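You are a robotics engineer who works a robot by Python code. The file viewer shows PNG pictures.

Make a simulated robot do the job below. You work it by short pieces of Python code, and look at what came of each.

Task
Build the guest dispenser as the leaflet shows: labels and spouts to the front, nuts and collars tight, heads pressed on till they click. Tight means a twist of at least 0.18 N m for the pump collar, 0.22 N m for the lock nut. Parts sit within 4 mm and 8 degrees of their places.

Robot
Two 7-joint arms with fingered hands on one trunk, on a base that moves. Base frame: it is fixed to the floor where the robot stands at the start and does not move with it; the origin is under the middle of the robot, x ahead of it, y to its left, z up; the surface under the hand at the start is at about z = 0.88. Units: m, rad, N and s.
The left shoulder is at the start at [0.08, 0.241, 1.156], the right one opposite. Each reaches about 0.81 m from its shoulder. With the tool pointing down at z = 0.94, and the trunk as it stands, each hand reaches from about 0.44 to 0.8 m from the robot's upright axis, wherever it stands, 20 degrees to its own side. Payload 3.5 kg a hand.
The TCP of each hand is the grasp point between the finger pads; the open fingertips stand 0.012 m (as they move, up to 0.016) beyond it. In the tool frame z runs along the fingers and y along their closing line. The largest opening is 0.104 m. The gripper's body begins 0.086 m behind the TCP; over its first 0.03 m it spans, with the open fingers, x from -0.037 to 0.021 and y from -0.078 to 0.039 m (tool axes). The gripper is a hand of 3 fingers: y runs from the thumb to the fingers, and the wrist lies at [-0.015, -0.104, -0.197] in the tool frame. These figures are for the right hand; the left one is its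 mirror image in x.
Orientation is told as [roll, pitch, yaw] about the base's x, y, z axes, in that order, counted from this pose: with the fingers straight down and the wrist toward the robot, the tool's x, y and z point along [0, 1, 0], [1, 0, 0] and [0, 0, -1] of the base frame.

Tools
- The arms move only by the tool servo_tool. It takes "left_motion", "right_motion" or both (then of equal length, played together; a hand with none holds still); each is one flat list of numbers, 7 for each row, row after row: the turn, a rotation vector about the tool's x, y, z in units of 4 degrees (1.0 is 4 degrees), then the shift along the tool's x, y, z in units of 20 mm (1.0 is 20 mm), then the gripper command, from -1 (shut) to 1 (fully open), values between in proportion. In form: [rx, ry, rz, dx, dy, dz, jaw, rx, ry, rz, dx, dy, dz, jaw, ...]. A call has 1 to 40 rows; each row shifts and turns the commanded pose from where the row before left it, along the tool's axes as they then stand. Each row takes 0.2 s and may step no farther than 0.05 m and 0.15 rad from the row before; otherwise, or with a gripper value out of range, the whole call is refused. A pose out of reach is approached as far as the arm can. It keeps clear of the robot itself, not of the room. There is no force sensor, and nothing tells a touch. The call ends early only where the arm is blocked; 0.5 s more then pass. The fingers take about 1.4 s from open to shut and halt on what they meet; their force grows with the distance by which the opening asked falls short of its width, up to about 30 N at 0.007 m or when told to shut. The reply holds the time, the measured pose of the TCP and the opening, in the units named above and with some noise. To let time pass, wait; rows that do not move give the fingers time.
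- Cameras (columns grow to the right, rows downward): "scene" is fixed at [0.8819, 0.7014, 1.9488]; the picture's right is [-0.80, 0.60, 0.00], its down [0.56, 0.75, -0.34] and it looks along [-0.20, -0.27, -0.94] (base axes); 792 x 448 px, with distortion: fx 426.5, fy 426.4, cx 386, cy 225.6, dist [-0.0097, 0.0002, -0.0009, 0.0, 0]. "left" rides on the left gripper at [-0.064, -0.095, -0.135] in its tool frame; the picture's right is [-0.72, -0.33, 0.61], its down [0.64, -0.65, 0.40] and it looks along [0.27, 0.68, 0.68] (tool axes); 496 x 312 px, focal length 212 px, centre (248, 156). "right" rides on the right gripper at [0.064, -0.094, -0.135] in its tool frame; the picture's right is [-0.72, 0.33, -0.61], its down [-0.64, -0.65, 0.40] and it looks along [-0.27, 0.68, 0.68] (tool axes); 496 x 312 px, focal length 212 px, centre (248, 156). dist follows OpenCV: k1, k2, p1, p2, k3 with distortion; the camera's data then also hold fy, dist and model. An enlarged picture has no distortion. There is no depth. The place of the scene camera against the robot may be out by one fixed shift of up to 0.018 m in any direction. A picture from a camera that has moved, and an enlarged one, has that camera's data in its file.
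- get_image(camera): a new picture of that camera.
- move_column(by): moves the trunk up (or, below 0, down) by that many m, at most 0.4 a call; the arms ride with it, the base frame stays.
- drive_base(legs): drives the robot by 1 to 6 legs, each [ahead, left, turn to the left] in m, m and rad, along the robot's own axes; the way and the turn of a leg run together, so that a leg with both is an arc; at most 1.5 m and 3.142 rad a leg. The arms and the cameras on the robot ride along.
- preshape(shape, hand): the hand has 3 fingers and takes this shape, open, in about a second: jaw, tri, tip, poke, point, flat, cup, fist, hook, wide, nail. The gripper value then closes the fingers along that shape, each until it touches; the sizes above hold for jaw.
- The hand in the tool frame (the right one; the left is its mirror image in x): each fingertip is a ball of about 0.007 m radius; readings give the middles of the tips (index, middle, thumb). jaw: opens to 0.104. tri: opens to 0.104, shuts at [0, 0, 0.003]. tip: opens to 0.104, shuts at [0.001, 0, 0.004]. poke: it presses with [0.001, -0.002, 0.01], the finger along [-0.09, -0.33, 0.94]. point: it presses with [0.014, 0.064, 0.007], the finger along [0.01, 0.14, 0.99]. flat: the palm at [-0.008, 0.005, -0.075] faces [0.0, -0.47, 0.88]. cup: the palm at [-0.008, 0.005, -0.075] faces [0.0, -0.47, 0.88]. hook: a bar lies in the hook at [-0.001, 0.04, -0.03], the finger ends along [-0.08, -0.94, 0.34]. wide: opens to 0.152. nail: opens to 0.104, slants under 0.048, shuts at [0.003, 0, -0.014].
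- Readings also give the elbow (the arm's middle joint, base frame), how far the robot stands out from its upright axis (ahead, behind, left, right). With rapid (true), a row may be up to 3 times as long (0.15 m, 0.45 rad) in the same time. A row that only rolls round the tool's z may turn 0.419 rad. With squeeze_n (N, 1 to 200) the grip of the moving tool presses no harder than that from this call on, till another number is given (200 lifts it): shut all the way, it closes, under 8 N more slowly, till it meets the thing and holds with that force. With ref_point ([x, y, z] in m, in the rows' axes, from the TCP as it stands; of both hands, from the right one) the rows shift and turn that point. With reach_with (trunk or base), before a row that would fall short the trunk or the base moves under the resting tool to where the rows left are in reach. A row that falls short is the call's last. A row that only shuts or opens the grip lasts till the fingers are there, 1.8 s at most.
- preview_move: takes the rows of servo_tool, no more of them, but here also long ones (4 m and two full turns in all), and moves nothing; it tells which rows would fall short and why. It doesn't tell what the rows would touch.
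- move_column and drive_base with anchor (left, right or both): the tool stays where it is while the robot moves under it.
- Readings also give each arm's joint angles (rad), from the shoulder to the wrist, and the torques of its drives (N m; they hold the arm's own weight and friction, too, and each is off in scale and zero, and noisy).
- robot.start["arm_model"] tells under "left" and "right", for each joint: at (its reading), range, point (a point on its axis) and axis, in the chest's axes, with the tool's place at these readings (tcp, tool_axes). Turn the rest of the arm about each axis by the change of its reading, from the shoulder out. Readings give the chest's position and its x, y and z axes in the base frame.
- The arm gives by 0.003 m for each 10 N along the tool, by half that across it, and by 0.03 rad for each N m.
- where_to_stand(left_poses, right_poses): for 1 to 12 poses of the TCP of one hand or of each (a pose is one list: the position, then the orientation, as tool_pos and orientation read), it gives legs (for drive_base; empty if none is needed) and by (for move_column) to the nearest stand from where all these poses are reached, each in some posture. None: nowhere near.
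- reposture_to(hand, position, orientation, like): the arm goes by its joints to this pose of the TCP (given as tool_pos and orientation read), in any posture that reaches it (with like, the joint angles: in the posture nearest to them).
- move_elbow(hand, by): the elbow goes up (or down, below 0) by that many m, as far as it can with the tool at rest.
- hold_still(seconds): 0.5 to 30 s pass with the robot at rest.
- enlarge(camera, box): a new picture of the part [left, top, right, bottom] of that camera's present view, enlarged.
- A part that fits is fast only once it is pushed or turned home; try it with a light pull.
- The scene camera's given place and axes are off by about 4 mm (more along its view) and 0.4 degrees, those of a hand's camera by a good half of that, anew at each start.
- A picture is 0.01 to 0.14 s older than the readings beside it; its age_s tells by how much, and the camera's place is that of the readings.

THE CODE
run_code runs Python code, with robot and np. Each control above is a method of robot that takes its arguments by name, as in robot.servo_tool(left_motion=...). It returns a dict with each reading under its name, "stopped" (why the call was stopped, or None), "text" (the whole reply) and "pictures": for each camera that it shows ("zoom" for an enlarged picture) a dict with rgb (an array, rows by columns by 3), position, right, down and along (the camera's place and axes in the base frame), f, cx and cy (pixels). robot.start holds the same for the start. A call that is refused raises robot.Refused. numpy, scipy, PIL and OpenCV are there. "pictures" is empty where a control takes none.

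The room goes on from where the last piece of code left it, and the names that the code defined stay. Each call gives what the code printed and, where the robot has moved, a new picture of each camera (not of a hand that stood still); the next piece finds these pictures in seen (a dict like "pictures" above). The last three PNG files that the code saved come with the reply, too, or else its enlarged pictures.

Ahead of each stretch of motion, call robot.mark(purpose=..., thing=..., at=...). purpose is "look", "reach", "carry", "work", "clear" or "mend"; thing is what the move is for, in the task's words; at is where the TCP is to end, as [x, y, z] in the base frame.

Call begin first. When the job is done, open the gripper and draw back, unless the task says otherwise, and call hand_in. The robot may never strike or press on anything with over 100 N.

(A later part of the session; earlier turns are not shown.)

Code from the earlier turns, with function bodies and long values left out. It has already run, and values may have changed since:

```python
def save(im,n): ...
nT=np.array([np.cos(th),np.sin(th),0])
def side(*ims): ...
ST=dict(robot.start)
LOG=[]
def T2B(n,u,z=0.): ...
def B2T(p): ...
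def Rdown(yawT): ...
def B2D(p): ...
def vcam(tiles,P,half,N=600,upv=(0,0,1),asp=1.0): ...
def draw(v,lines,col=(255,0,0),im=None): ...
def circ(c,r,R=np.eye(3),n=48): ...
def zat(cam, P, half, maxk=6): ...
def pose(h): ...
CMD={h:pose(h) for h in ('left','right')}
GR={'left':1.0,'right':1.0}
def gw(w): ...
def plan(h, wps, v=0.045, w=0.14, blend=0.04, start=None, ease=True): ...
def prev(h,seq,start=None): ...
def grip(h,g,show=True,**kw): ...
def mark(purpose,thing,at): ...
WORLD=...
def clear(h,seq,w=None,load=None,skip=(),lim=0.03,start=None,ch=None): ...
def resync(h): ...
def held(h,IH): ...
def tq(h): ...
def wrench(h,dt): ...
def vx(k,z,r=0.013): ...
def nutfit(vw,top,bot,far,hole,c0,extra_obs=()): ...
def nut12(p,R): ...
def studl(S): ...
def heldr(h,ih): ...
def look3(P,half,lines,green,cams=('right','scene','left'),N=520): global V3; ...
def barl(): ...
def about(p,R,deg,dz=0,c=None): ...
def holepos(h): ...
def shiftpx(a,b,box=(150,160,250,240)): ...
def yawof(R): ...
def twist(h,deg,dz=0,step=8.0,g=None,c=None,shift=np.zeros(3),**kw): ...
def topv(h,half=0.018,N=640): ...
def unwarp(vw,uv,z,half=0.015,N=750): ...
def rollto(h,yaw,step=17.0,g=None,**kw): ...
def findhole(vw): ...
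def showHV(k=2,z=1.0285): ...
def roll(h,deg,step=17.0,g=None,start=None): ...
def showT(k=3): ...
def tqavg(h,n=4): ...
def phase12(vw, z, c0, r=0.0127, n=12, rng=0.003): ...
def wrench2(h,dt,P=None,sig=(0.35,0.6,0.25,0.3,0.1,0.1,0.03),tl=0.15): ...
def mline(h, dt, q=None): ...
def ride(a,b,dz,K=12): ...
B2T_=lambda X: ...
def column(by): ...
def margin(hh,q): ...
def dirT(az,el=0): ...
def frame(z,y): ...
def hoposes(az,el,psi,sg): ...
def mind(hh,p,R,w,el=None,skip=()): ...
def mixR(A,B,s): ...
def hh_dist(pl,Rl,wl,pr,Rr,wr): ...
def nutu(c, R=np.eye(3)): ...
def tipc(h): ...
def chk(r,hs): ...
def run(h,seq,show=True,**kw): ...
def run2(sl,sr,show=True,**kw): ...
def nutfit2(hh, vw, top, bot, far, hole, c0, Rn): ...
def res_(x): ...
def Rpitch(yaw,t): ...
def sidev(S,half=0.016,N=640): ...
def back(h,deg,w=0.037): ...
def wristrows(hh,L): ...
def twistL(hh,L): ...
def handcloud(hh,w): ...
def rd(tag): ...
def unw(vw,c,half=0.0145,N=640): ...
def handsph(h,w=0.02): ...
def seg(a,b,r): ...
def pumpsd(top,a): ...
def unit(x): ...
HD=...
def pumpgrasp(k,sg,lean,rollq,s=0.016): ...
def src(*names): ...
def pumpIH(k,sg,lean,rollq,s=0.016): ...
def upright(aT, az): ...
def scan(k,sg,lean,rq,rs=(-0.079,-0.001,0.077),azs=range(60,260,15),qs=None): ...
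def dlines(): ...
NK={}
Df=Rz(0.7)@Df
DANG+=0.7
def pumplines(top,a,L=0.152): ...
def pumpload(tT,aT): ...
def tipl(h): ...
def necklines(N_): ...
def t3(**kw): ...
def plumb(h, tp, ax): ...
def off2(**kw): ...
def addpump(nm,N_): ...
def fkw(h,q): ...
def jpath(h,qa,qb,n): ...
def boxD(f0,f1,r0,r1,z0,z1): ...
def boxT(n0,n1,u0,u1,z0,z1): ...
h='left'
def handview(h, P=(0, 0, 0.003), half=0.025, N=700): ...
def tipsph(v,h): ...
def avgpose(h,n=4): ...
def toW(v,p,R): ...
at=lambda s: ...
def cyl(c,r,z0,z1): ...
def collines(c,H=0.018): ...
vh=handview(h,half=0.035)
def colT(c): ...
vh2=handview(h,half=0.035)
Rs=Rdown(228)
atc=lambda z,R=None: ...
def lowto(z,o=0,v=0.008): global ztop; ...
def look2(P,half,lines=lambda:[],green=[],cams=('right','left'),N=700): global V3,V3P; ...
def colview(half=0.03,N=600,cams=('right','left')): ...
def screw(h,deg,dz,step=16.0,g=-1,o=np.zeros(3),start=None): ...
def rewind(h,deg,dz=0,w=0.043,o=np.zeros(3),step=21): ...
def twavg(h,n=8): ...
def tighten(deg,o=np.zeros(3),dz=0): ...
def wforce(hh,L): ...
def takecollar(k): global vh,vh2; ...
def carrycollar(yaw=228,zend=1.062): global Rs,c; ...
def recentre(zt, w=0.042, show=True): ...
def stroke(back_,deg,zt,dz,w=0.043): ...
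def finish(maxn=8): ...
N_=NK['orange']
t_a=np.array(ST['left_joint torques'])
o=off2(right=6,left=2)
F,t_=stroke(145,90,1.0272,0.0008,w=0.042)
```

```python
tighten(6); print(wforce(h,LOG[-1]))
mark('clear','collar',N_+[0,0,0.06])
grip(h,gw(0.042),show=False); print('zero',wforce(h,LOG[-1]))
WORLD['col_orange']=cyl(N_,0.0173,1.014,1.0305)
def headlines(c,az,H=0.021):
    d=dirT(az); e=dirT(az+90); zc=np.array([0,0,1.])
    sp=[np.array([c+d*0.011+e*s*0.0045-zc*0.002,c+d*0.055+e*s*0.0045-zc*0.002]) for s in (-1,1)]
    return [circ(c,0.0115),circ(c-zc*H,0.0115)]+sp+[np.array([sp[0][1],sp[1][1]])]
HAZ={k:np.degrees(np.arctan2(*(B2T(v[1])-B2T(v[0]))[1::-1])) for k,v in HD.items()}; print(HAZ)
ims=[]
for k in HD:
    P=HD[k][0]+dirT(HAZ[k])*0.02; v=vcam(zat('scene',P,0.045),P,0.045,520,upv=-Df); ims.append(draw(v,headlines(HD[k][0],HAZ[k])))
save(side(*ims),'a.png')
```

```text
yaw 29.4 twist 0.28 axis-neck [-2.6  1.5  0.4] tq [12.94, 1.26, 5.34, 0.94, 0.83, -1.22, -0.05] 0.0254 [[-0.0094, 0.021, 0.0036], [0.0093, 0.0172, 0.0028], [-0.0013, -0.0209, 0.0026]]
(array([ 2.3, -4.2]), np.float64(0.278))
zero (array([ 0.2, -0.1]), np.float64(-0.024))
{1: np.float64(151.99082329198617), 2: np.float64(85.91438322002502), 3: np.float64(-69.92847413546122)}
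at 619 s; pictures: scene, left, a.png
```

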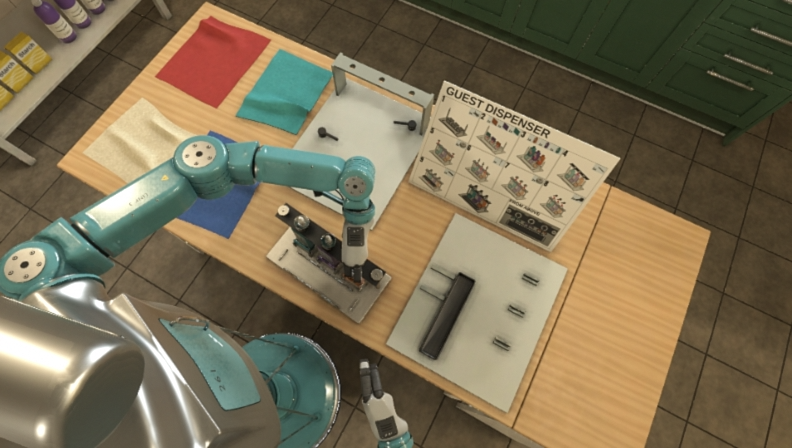

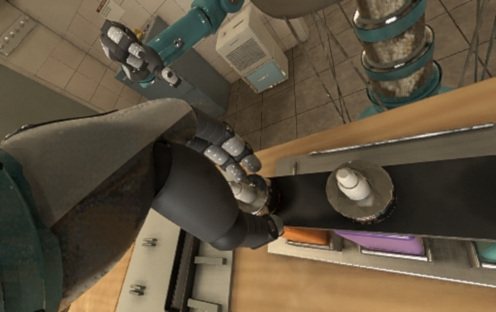

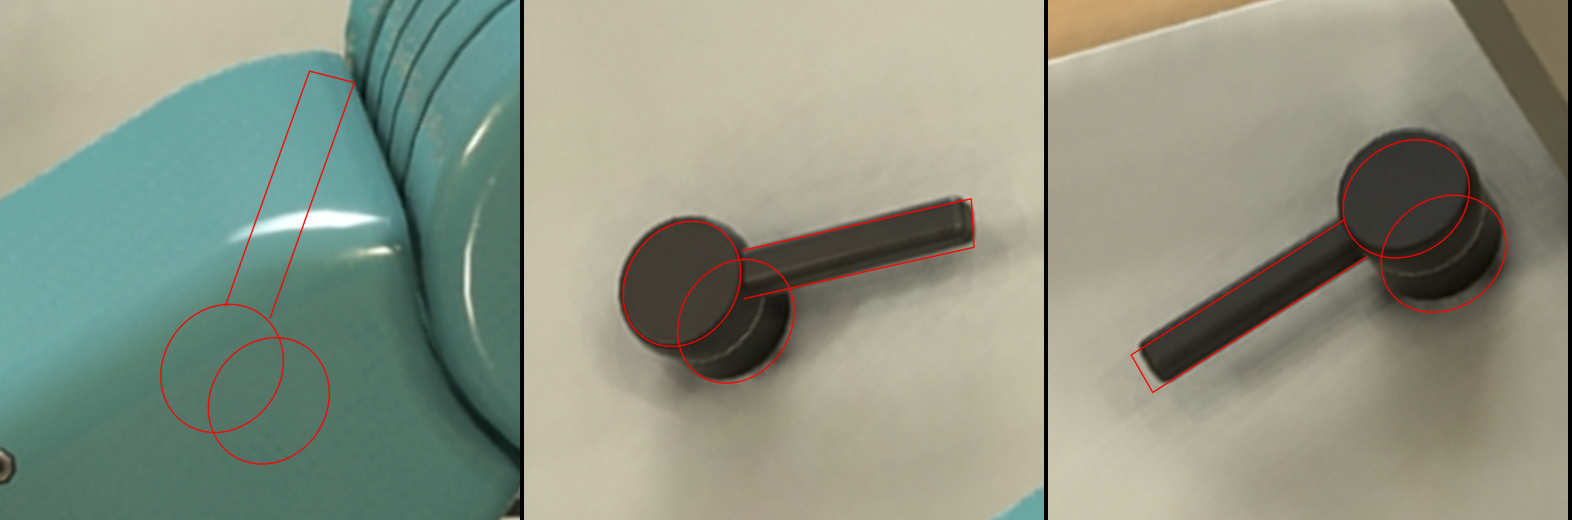

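```python
resync(h); p,R=CMD[h]
k=2; Rc=Rdown(HAZ[k]+90); pc=HD[k][0]+[0,0,-0.004]
seqA=plan(h,[(p+[0,0,0.058],R,gw(0.042)),(T2B(0.70,-0.10,1.06),mixR(R,Rc,0.6),gw(0.042)),(pc+[0,0,0.085]+nT*0.01,mixR(R,Rc,0.97),gw(0.04)),(pc+[0,0,0.03],Rc,gw(0.038),0.03)],blend=0.04,w=0.148)
clear(h,seqA); r=prev(h,seqA+[(pc,Rc,0)])
if 'every row is in reach' in r['text']:
    mark('reach','head',pc); run(h,seqA,squeeze_n=16); CMD[h]=avgpose(h)
    look3(HD[k][0]+dirT(HAZ[k])*0.018-[0,0,0.005],0.045,lambda:headlines(HD[k][0],HAZ[k]),[],cams=('left','scene'),N=760)
```

```text
tcp vs cam [ 0.3 -0.2  0.2] [0.16 0.04 0.  ]
clear: {'postR': (22, 1, 'z-0.01'), 'bar': (5, 1, 'z0.00'), 'nutR': (14, 1, 'z-0.01'), 'H2': (19, 22, 'z0.00'), 'orange': (8, 1, 'z0.00'), 'pump_orange': (8, 1, 'z0.00'), 'col_orange': (3, 1, 'z0.00')} wrist dist 0.48..0.54 rows 22
23 rows: every row is in reach
left fingertips at the last pose, as now bent (base frame): [[0.588, 0.046, 0.903], [0.594, 0.029, 0.903], [0.645, 0.057, 0.905]]
t 624.0 left T [ 0.5826 -0.2129  0.9378] D [-0.2689 -0.2539  0.9378] oriT [-2.00e-01  1.00e-01  1.76e+02] w 0.0398 | err mm [1.6 0.1 0.8] deg [0.23 0.03 0.07] 
   q [1.511, 0.67, -1.937, 0.967, 1.21, -0.644, 0.895] tq [13.83, 1.31, 5.7, -1.12, -0.28, 0.32, 0.08] el [ 0.91 -0.36  1.24] chest z 1.2888 stopped: None
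at 624 s; pictures: scene, left, a.png
```

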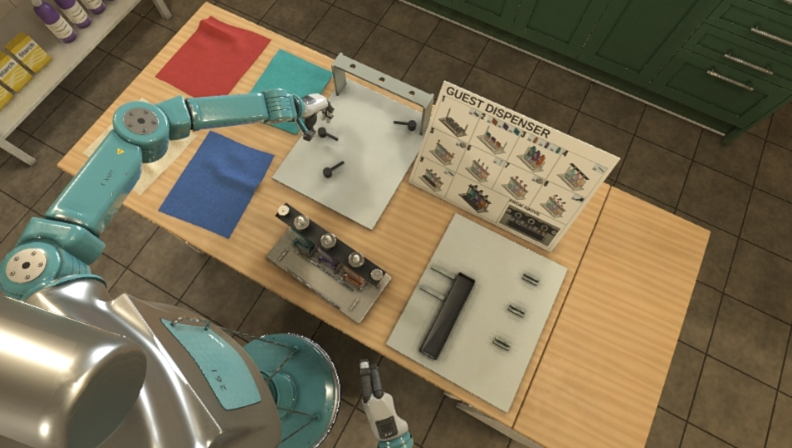

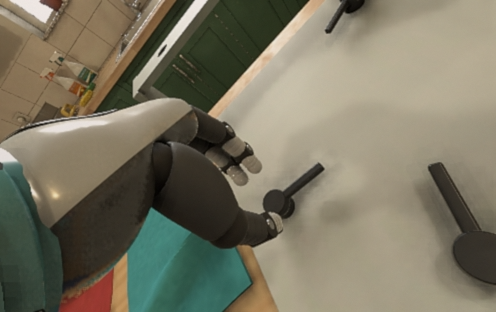

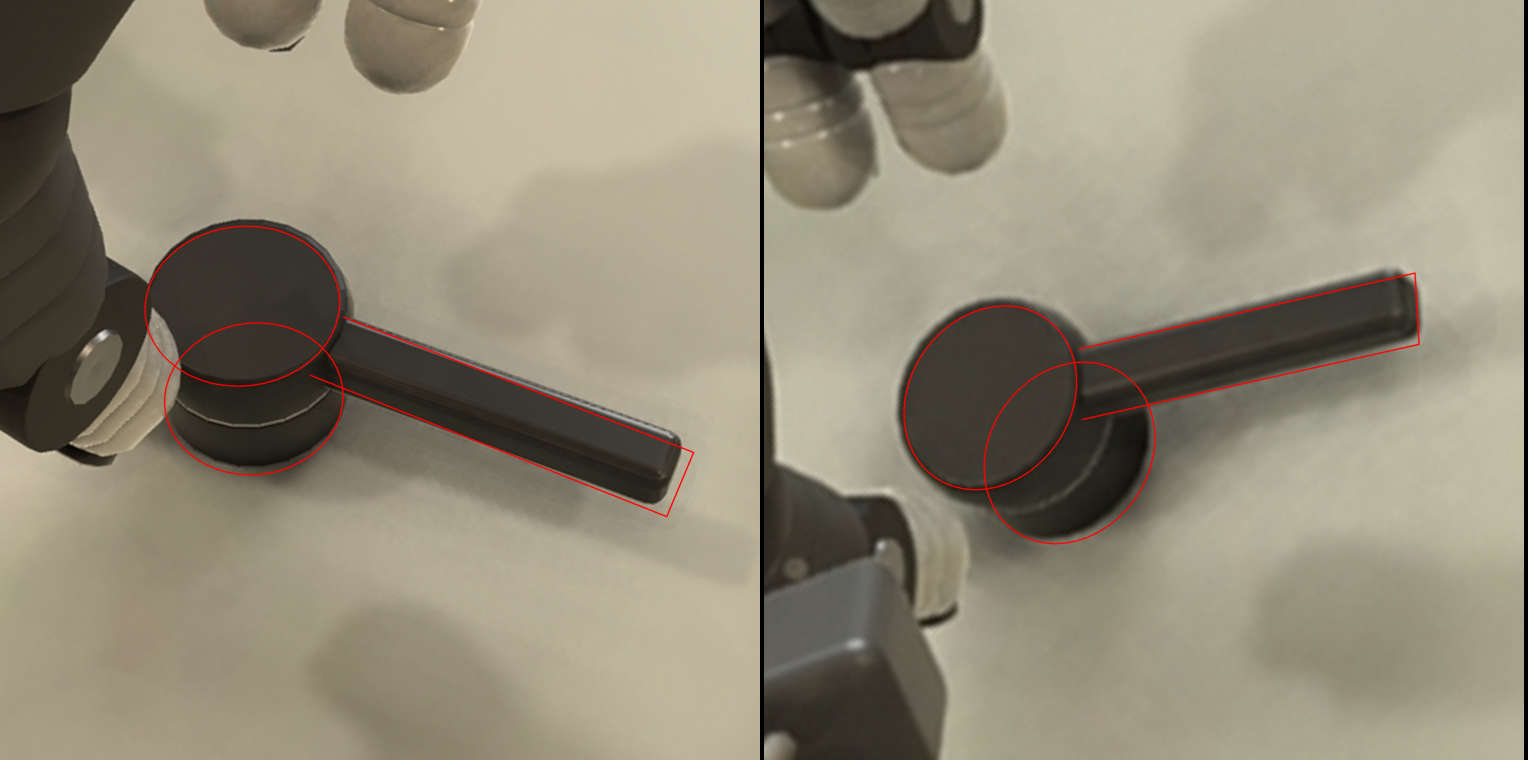

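```python
def headT(c,az=180):
    d=np.array([np.cos(np.radians(az)),np.sin(np.radians(az)),0]); e=np.array([-d[1],d[0],0]); z=np.array([0,0,1.])
    return [circ(c+z*0.001,0.0122),circ(c+z*0.021,0.011),np.array([c+d*0.012+e*0.004+z*0.002,c+d*0.054+e*0.004+z*0.002,c+d*0.054-e*0.004+z*0.002,c+d*0.012-e*0.004+z*0.002])]
def takehead(k):
    global vh,vh2
    run(h,plan(h,[(pc+[0,0,0.012],Rc,gw(0.037),0.012),(pc,Rc,gw(0.036),0.006)],blend=0.005),show=False)
    grip(h,gw(0.0165),squeeze_n=16); print(ST['left_fingertips']); vh=handview(h,P=(-0.012,0,0),half=0.045)
    mark('carry','head',N_+[0,0,0.04])
    p,R=CMD[h]; run(h,plan(h,[(p+[0,0,0.03],R,None,0.015)])); print(ST['left_fingertips'])
    vh2=handview(h,P=(-0.012,0,0),half=0.045); c_=np.array([0.0005,0,-0.0035]); save(side(draw(vh,headT(c_)),draw(vh2,headT(c_))),'a.png'); WORLD.pop('H%d'%k,None)
pc=HD[k][0]+[0,0,-0.0035]-Rc@np.array([0.0003,0,0]); N_=NK['orange']; takehead(2)
```

```text
t 626.4 left T [ 0.5801 -0.2136  0.9067] D [-0.2713 -0.2549  0.9067] oriT [-2.000e-01 -1.000e-01  1.759e+02] w 0.0198 | err mm [-1.  -0.9 -0.8] deg [ 0.14  0.11 -0.04] 
   q [1.433, 0.602, -1.946, 0.833, 1.253, -0.567, 0.85] tq [14.38, 1.6, 5.21, -1.54, -0.17, 0.25, 0.04] el [ 0.91 -0.34  1.22] chest z 1.2926 stopped: None
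[[-0.0097, 0.0148, 0.0036], [0.0089, 0.0167, 0.0033], [-0.0001, -0.0162, 0.0025]]
t 627.5 left T [ 0.5798 -0.2129  0.9374] D [-0.2716 -0.2543  0.9374] oriT [-2.000e-01 -1.000e-01  1.759e+02] w 0.0193 | err mm [-1.2 -0.2 -0.1] deg [ 0.14  0.11 -0.04] 
   q [1.497, 0.651, -1.934, 0.925, 1.232, -0.632, 0.866] tq [14.11, 1.15, 6.05, -1.59, -0.09, 0.29, -0.01] el [ 0.91 -0.35  1.24] chest z 1.2926 stopped: None
[[-0.0097, 0.0148, 0.0036], [0.0089, 0.0167, 0.0033], [-0.0001, -0.0162, 0.0025]]
at 628 s; pictures: scene, left, a.png
```

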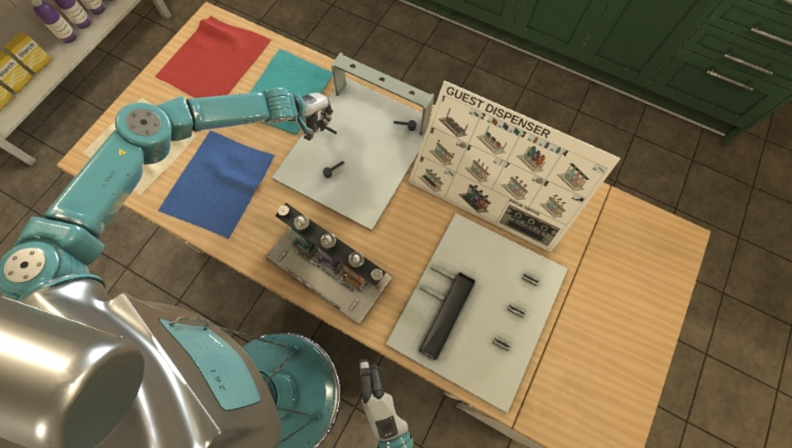

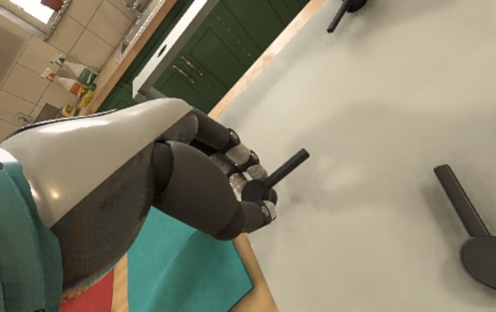

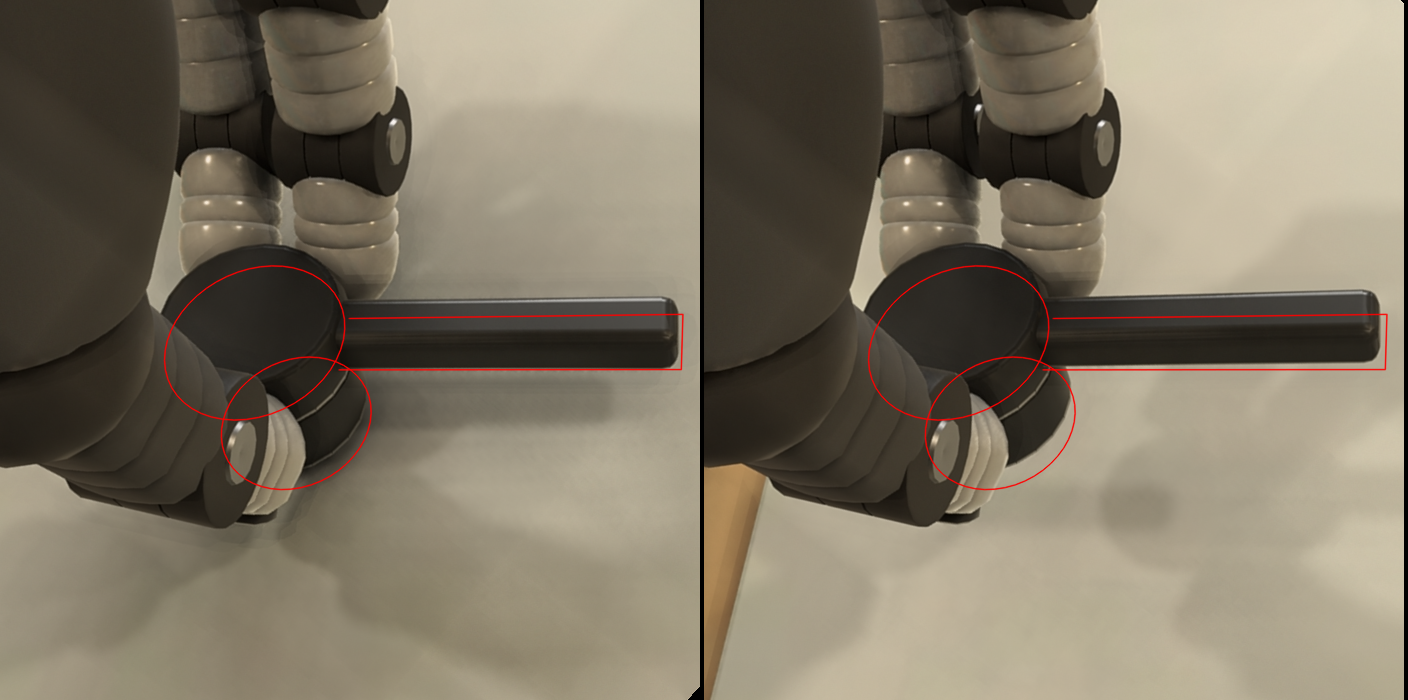

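```python
def hload(hT): return np.array([np.r_[hT+[0,0,0.01],0.0125]]+[np.r_[hT+[-s,0,0.004],0.005] for s in (0.02,0.035,0.05)])
def carryhead(hT,dyaw=0):
    global Rs
    CMD[h]=avgpose(h); Rs=Rdown(DANG+90+dyaw); ath=lambda z:np.r_[N_[:2],z]-Rs@hT
    p,R=CMD[h]; ph=ath(1.081)
    seqC=plan(h,[(np.r_[p[:2]+0.3*(ph-p)[:2],1.07],mixR(R,Rs,0.35),None),(ph+[0,0,0.028]-0.12*(ph-p)*[1,1,0],mixR(R,Rs,0.98),None),(ph,Rs,None,0.012)],blend=0.04)
    clear(h,seqC,load=hload(hT)); r=prev(h,seqC+[(ath(1.06),Rs,0)]); return seqC,r
hT=np.array([0.0005,0.0005,-0.0055]); seqC,r=carryhead(hT)
if 'every row is in reach' in r['text']:
    run(h,seqC); CMD[h]=avgpose(h); c,_=held(h,(hT,np.eye(3))); print(ST['left_fingertips'])
    look3(N_+[0,0,0.035],0.03,lambda:headlines(c,DANG),necklines(N_)[::2],cams=('right','scene','left'),N=520)
```

```text
clear: {'pump_orange': (3, 18, 'load'), 'col_orange': (28, 18, 'load')} wrist dist 0.43..0.54 rows 18
19 rows: every row is in reach
left fingertips at the last pose, as now bent (base frame): [[0.779, 0.46, 1.05], [0.762, 0.457, 1.051], [0.78, 0.428, 1.052]]
t 631.5 left T [0.8905 0.0827 1.073 ] D [0.0016 0.0762 1.073 ] oriT [ 0.3  0.  82.9] w 0.0196 | err mm [ 2.2 -0.4 -2.5] deg [-0.09  0.27 -0.22] 
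   q [1.733, 0.461, -1.747, 1.679, 1.763, -0.789, -0.209] tq [12.47, 0.22, 8.4, -0.84, 0.26, 0.41, 0.05] el [ 0.9  -0.3   1.31] chest z 1.2891 stopped: None
[[-0.0091, 0.0145, 0.0038], [0.0095, 0.016, 0.0031], [0.0002, -0.0168, 0.0012]]
at 632 s; pictures: scene, left, a.png
```

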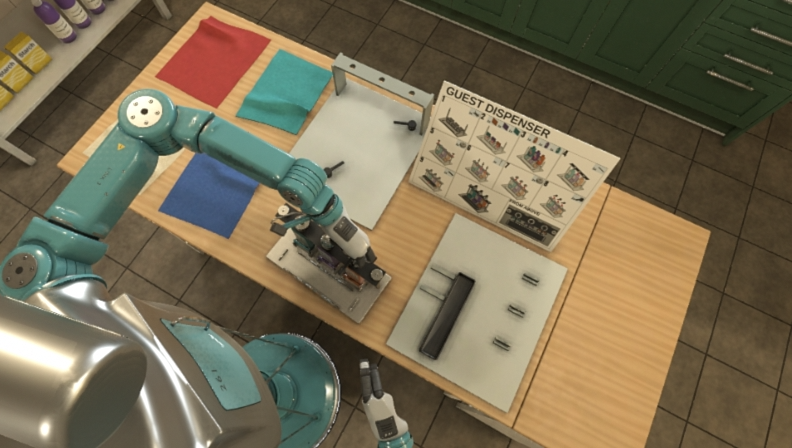

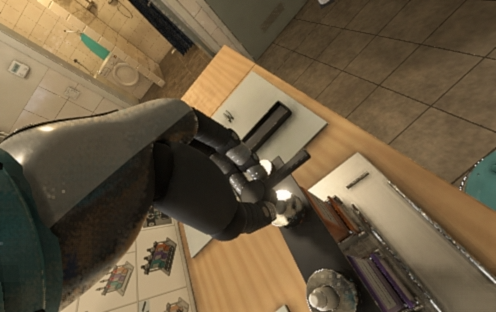

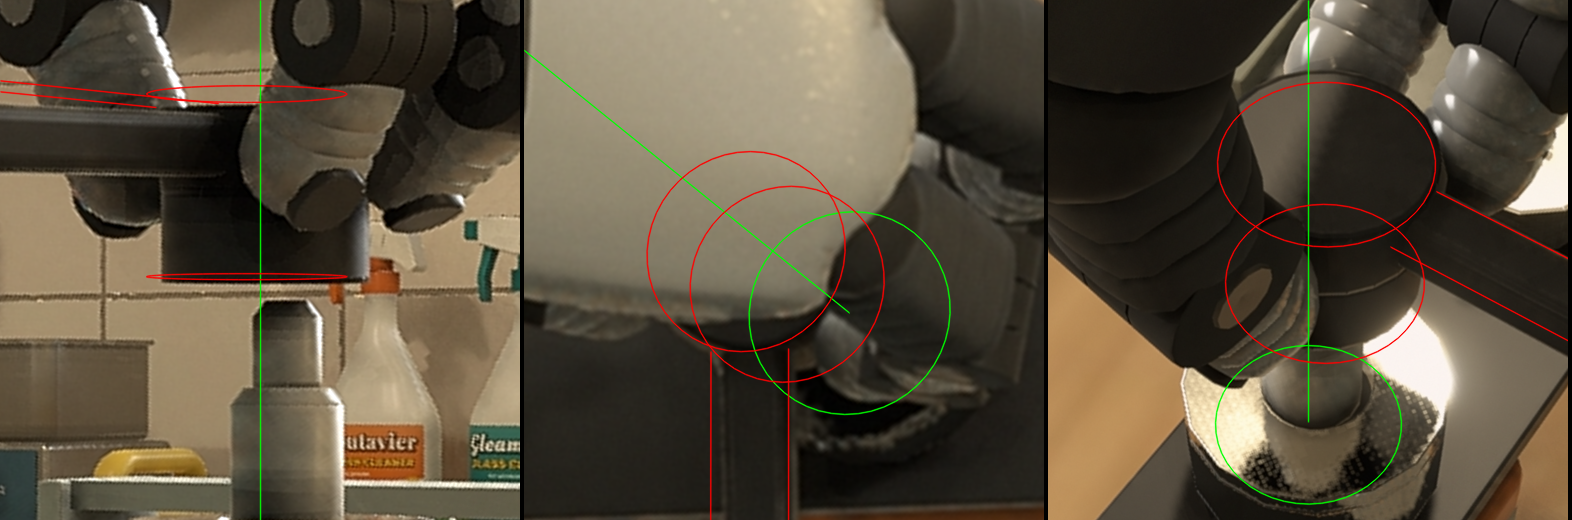

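```python
V3P=N_+[0,0,0.035]; o=off2(right=-22,left=12); p,R=CMD[h]
run(h,[(p-o*0.5,R,GR[h]),(p-o-[0,0,0.001],R,GR[h])]); t_a=tq(h)
look2(N_+[0,0,0.03],0.03,green=necklines(N_)[::2])
```

```text
offset D mm [ 2.5 -1.3]
t 632.2 left T [0.8875 0.0836 1.0743] D [-0.0015  0.0768  1.0743] oriT [ 0.3 -0.1 82.9] w 0.0197 | err mm [-0.8 -0.6  2.2] deg [ 0.06  0.05 -0.15] 
   q [1.73, 0.459, -1.742, 1.669, 1.77, -0.792, -0.222] tq [12.66, -0.46, 8.76, -0.8, 0.39, 0.31, 0.02] el [ 0.9  -0.29  1.31] chest z 1.2891 stopped: None
at 632 s; pictures: scene, a.png
```

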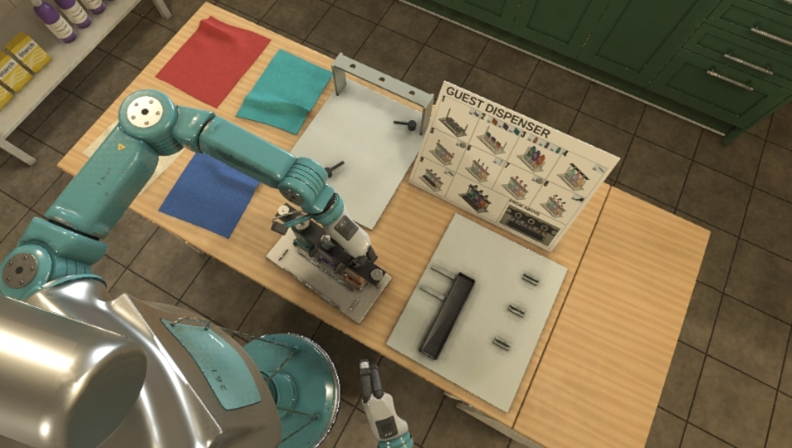

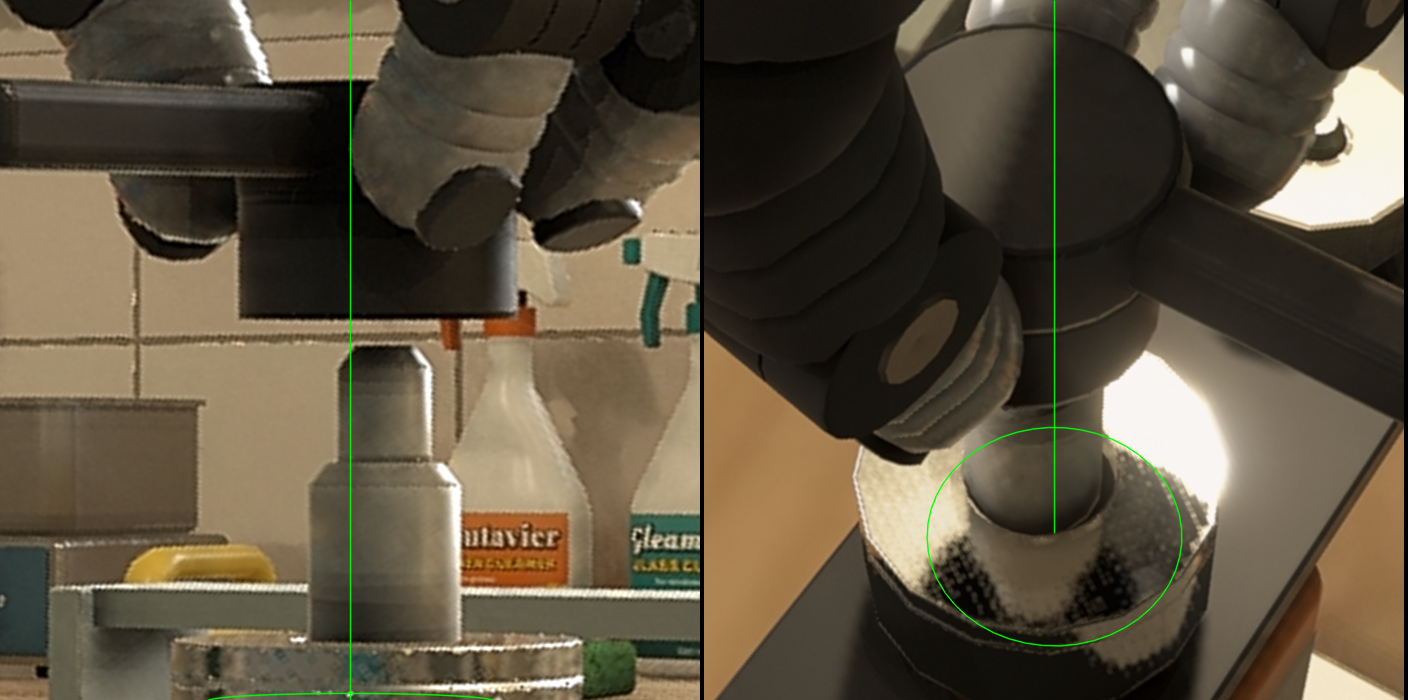

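```python
o=off2(right=-6,left=3); p,R=CMD[h]
run(h,plan(h,[(p-o-[0,0,0.0015],R,None,0.002),(p-o-[0,0,0.0075],R,None,0.003)],blend=0.001)); print(wrench(h,tq(h)-t_a),wforce(h,LOG[-1]),ST['left_fingertips'])
look2(N_+[0,0,0.03],0.03,green=necklines(N_)[::2])
```

```text
offset D mm [ 0.5 -0.3]
t 633.3 left T [0.8869 0.083  1.0682] D [-0.002   0.0761  1.0682] oriT [ 0.3 -0.1 83. ] w 0.0187 | err mm [-0.9 -1.5  3.6] deg [ 0.06  0.05 -0.04] 
   q [1.719, 0.459, -1.745, 1.665, 1.761, -0.785, -0.223] tq [12.37, -0.31, 6.73, -0.57, -0.08, 0.16, 0.03] el [ 0.9  -0.29  1.3 ] chest z 1.2892 stopped: None
(array([ 0.6, -0.4,  3.8]), array([ 0.13, -0.28, -0.3 ])) (array([-1.7, -1.6]), np.float64(-0.124)) [[-0.009, 0.0158, 0.0044], [0.0095, 0.016, 0.0031], [0.0003, -0.0166, 0.0024]]
at 633 s; pictures: scene, left, a.png
```

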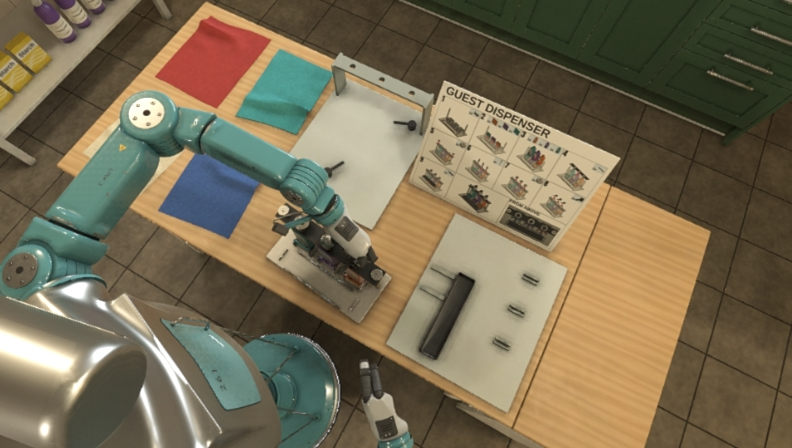

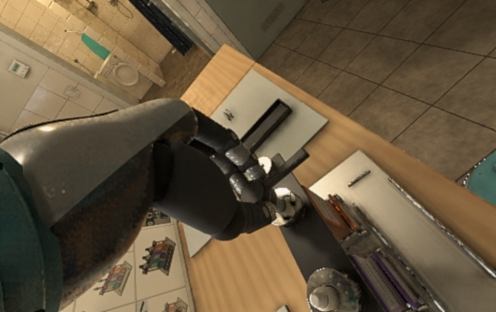

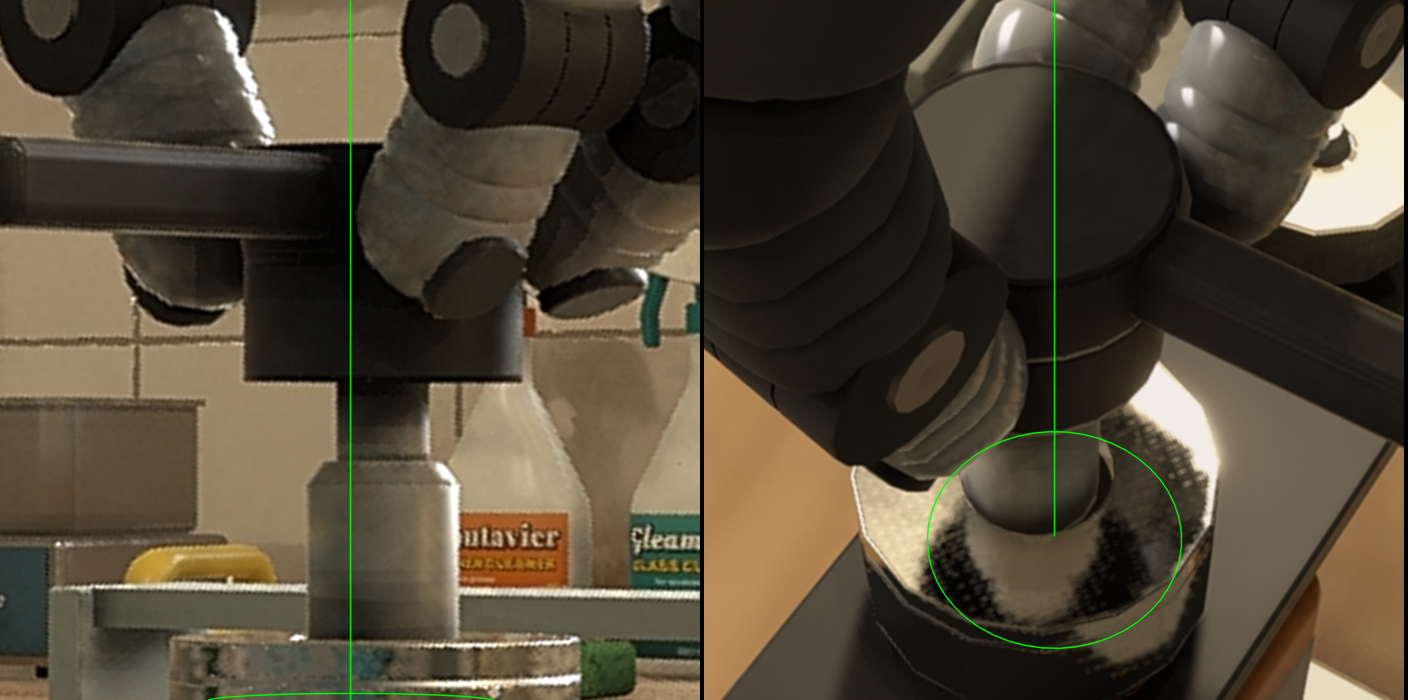

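```python
mark('work','head',N_+[0,0,0.036])
grip(h,-1,squeeze_n=26,show=False); print(ST['left_fingertips'],wforce(h,LOG[-1]))
def press(dz,o=np.zeros(3)):
    p,R=CMD[h]; run(h,plan(h,[(p-o-[0,0,dz],R,None,0.003)]),show=False); p,R=pose(h)
    print('t',ST['time_s'],'TCP',B2D(p).round(4),'cmd z',CMD[h][0][2].round(4),'F',wrench(h,tq(h)-t_a)[0],'yaw',round(yawof(R),1),ST[h+'_fingertips'])
press(0.006)
look2(N_+[0,0,0.03],0.03,green=necklines(N_)[::2])
```

```text
[[-0.0075, 0.0141, 0.0042], [0.0095, 0.016, 0.0031], [0.0004, -0.0168, 0.0028]] (array([-1.1, -1.4]), np.float64(-0.052))
t 635.0 TCP [-0.0015  0.0773  1.0652] cmd z 1.0586 F [ 2.  -1.6 10.2] yaw 83.0 [[-0.0075, 0.0141, 0.0042], [0.008, 0.0164, 0.0035], [0.0004, -0.0168, 0.0028]]
at 635 s; pictures: scene, a.png
```

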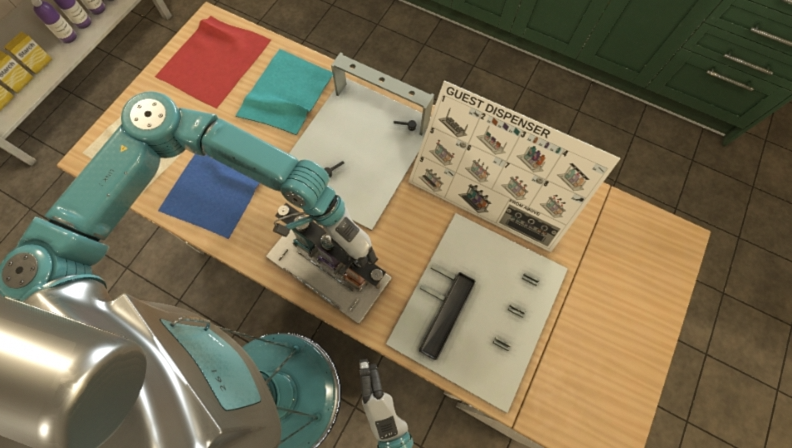

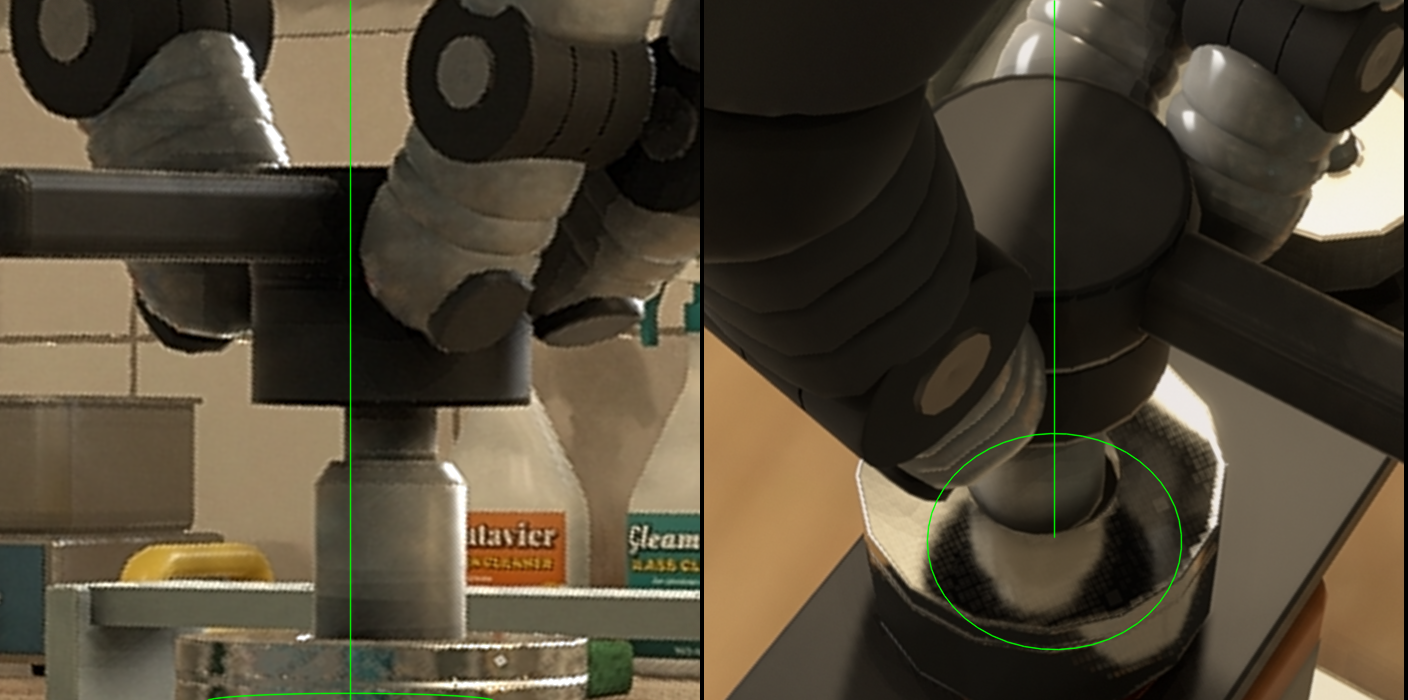

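```python
press(0.006)
look2(N_+[0,0,0.03],0.03,green=necklines(N_)[::2])
```

```text
t 635.9 TCP [-0.0015  0.0773  1.0603] cmd z 1.0526 F [ 2.9 -0.8 13.1] yaw 83.0 [[-0.0075, 0.0141, 0.0042], [0.008, 0.0164, 0.0035], [0.0004, -0.0168, 0.0028]]
at 636 s; pictures: scene, left, a.png
```

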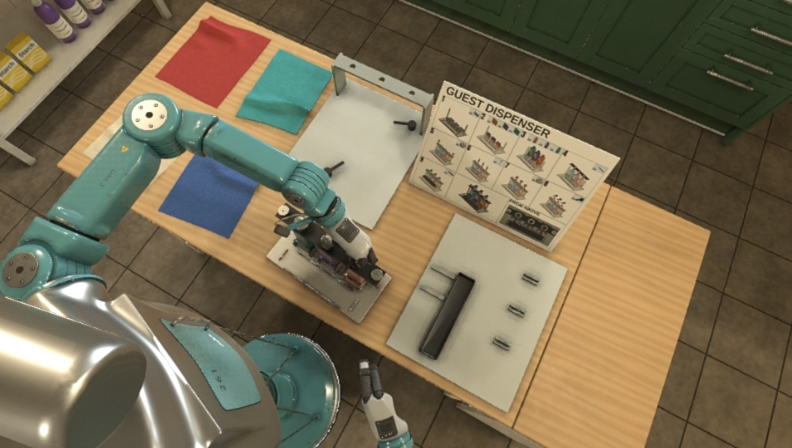

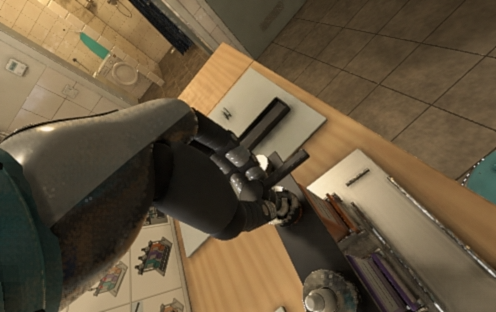

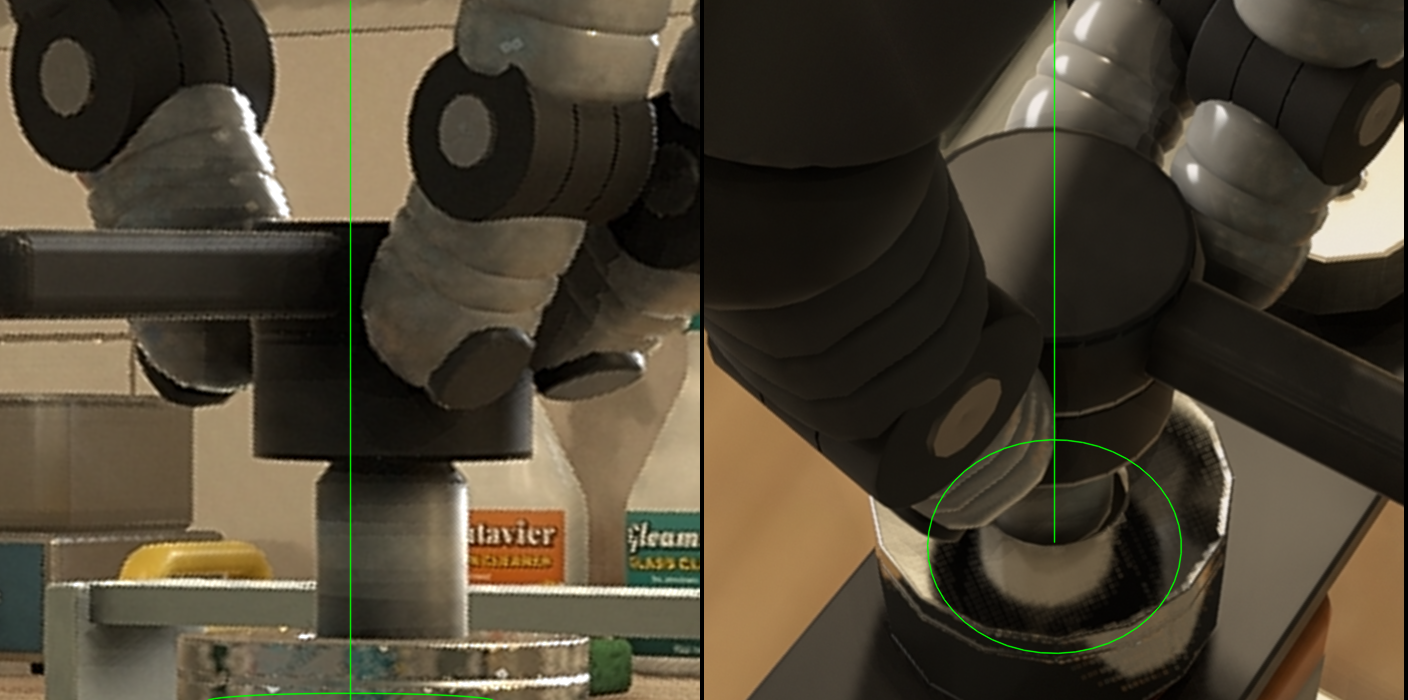

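```python
press(0.004)
look2(N_+[0,0,0.03],0.03,green=necklines(N_)[::2])
```

```text
t 636.4 TCP [-6.0000e-04  7.8300e-02  1.0598e+00] cmd z 1.0486 F [ 3.2 -1.8 19.5] yaw 83.1 [[-0.0084, 0.0124, 0.0047], [0.008, 0.0164, 0.0035], [0.0004, -0.0168, 0.0028]]
at 636 s; pictures: scene, a.png
```

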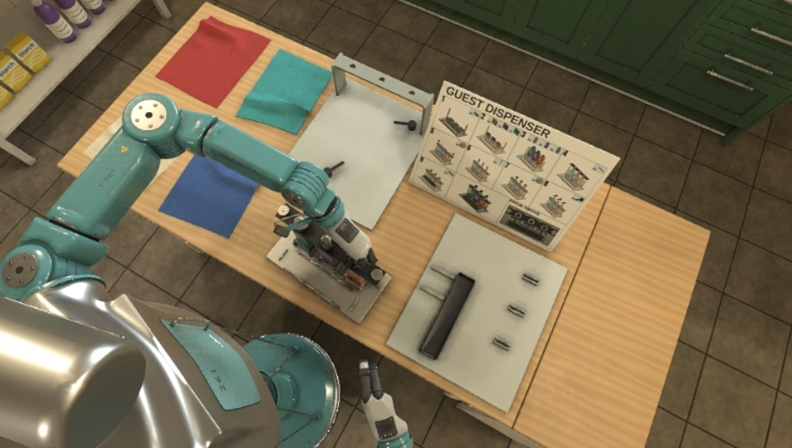

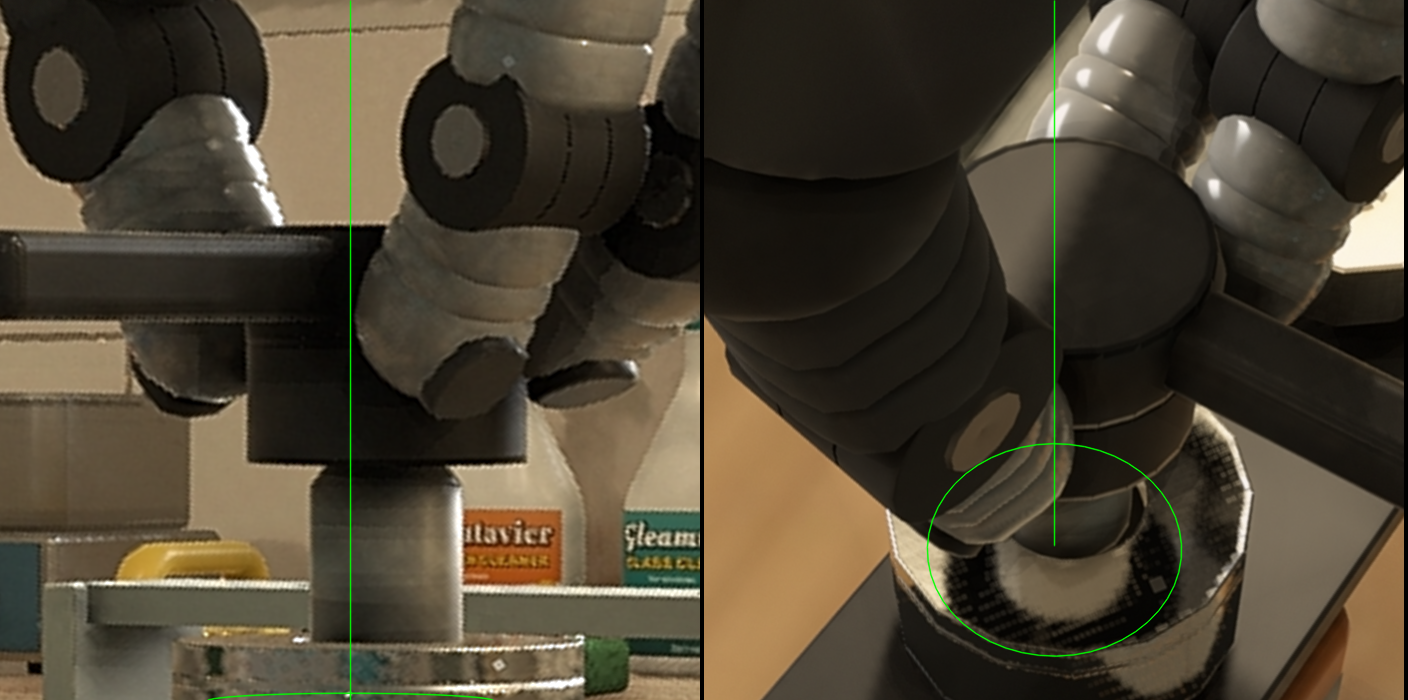

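```python
press(-0.0135)
look2(N_+[0,0,0.03],0.03,green=necklines(N_)[::2])
tl=zat('scene',T2B(0.54,0.28,0.97),0.07); v=vcam(tl,T2B(0.545,0.285,0.955),0.07,800); save(v['rgb'],'b.png')
```

```text
t 638.0 TCP [-0.0017  0.0764  1.0628] cmd z 1.0621 F [ 0.7  0.5 -6.6] yaw 83.1 [[-0.0103, 0.0123, 0.0039], [0.008, 0.0164, 0.0035], [0.0004, -0.0168, 0.0028]]
at 638 s; pictures: scene, left, a.png, b.png
```

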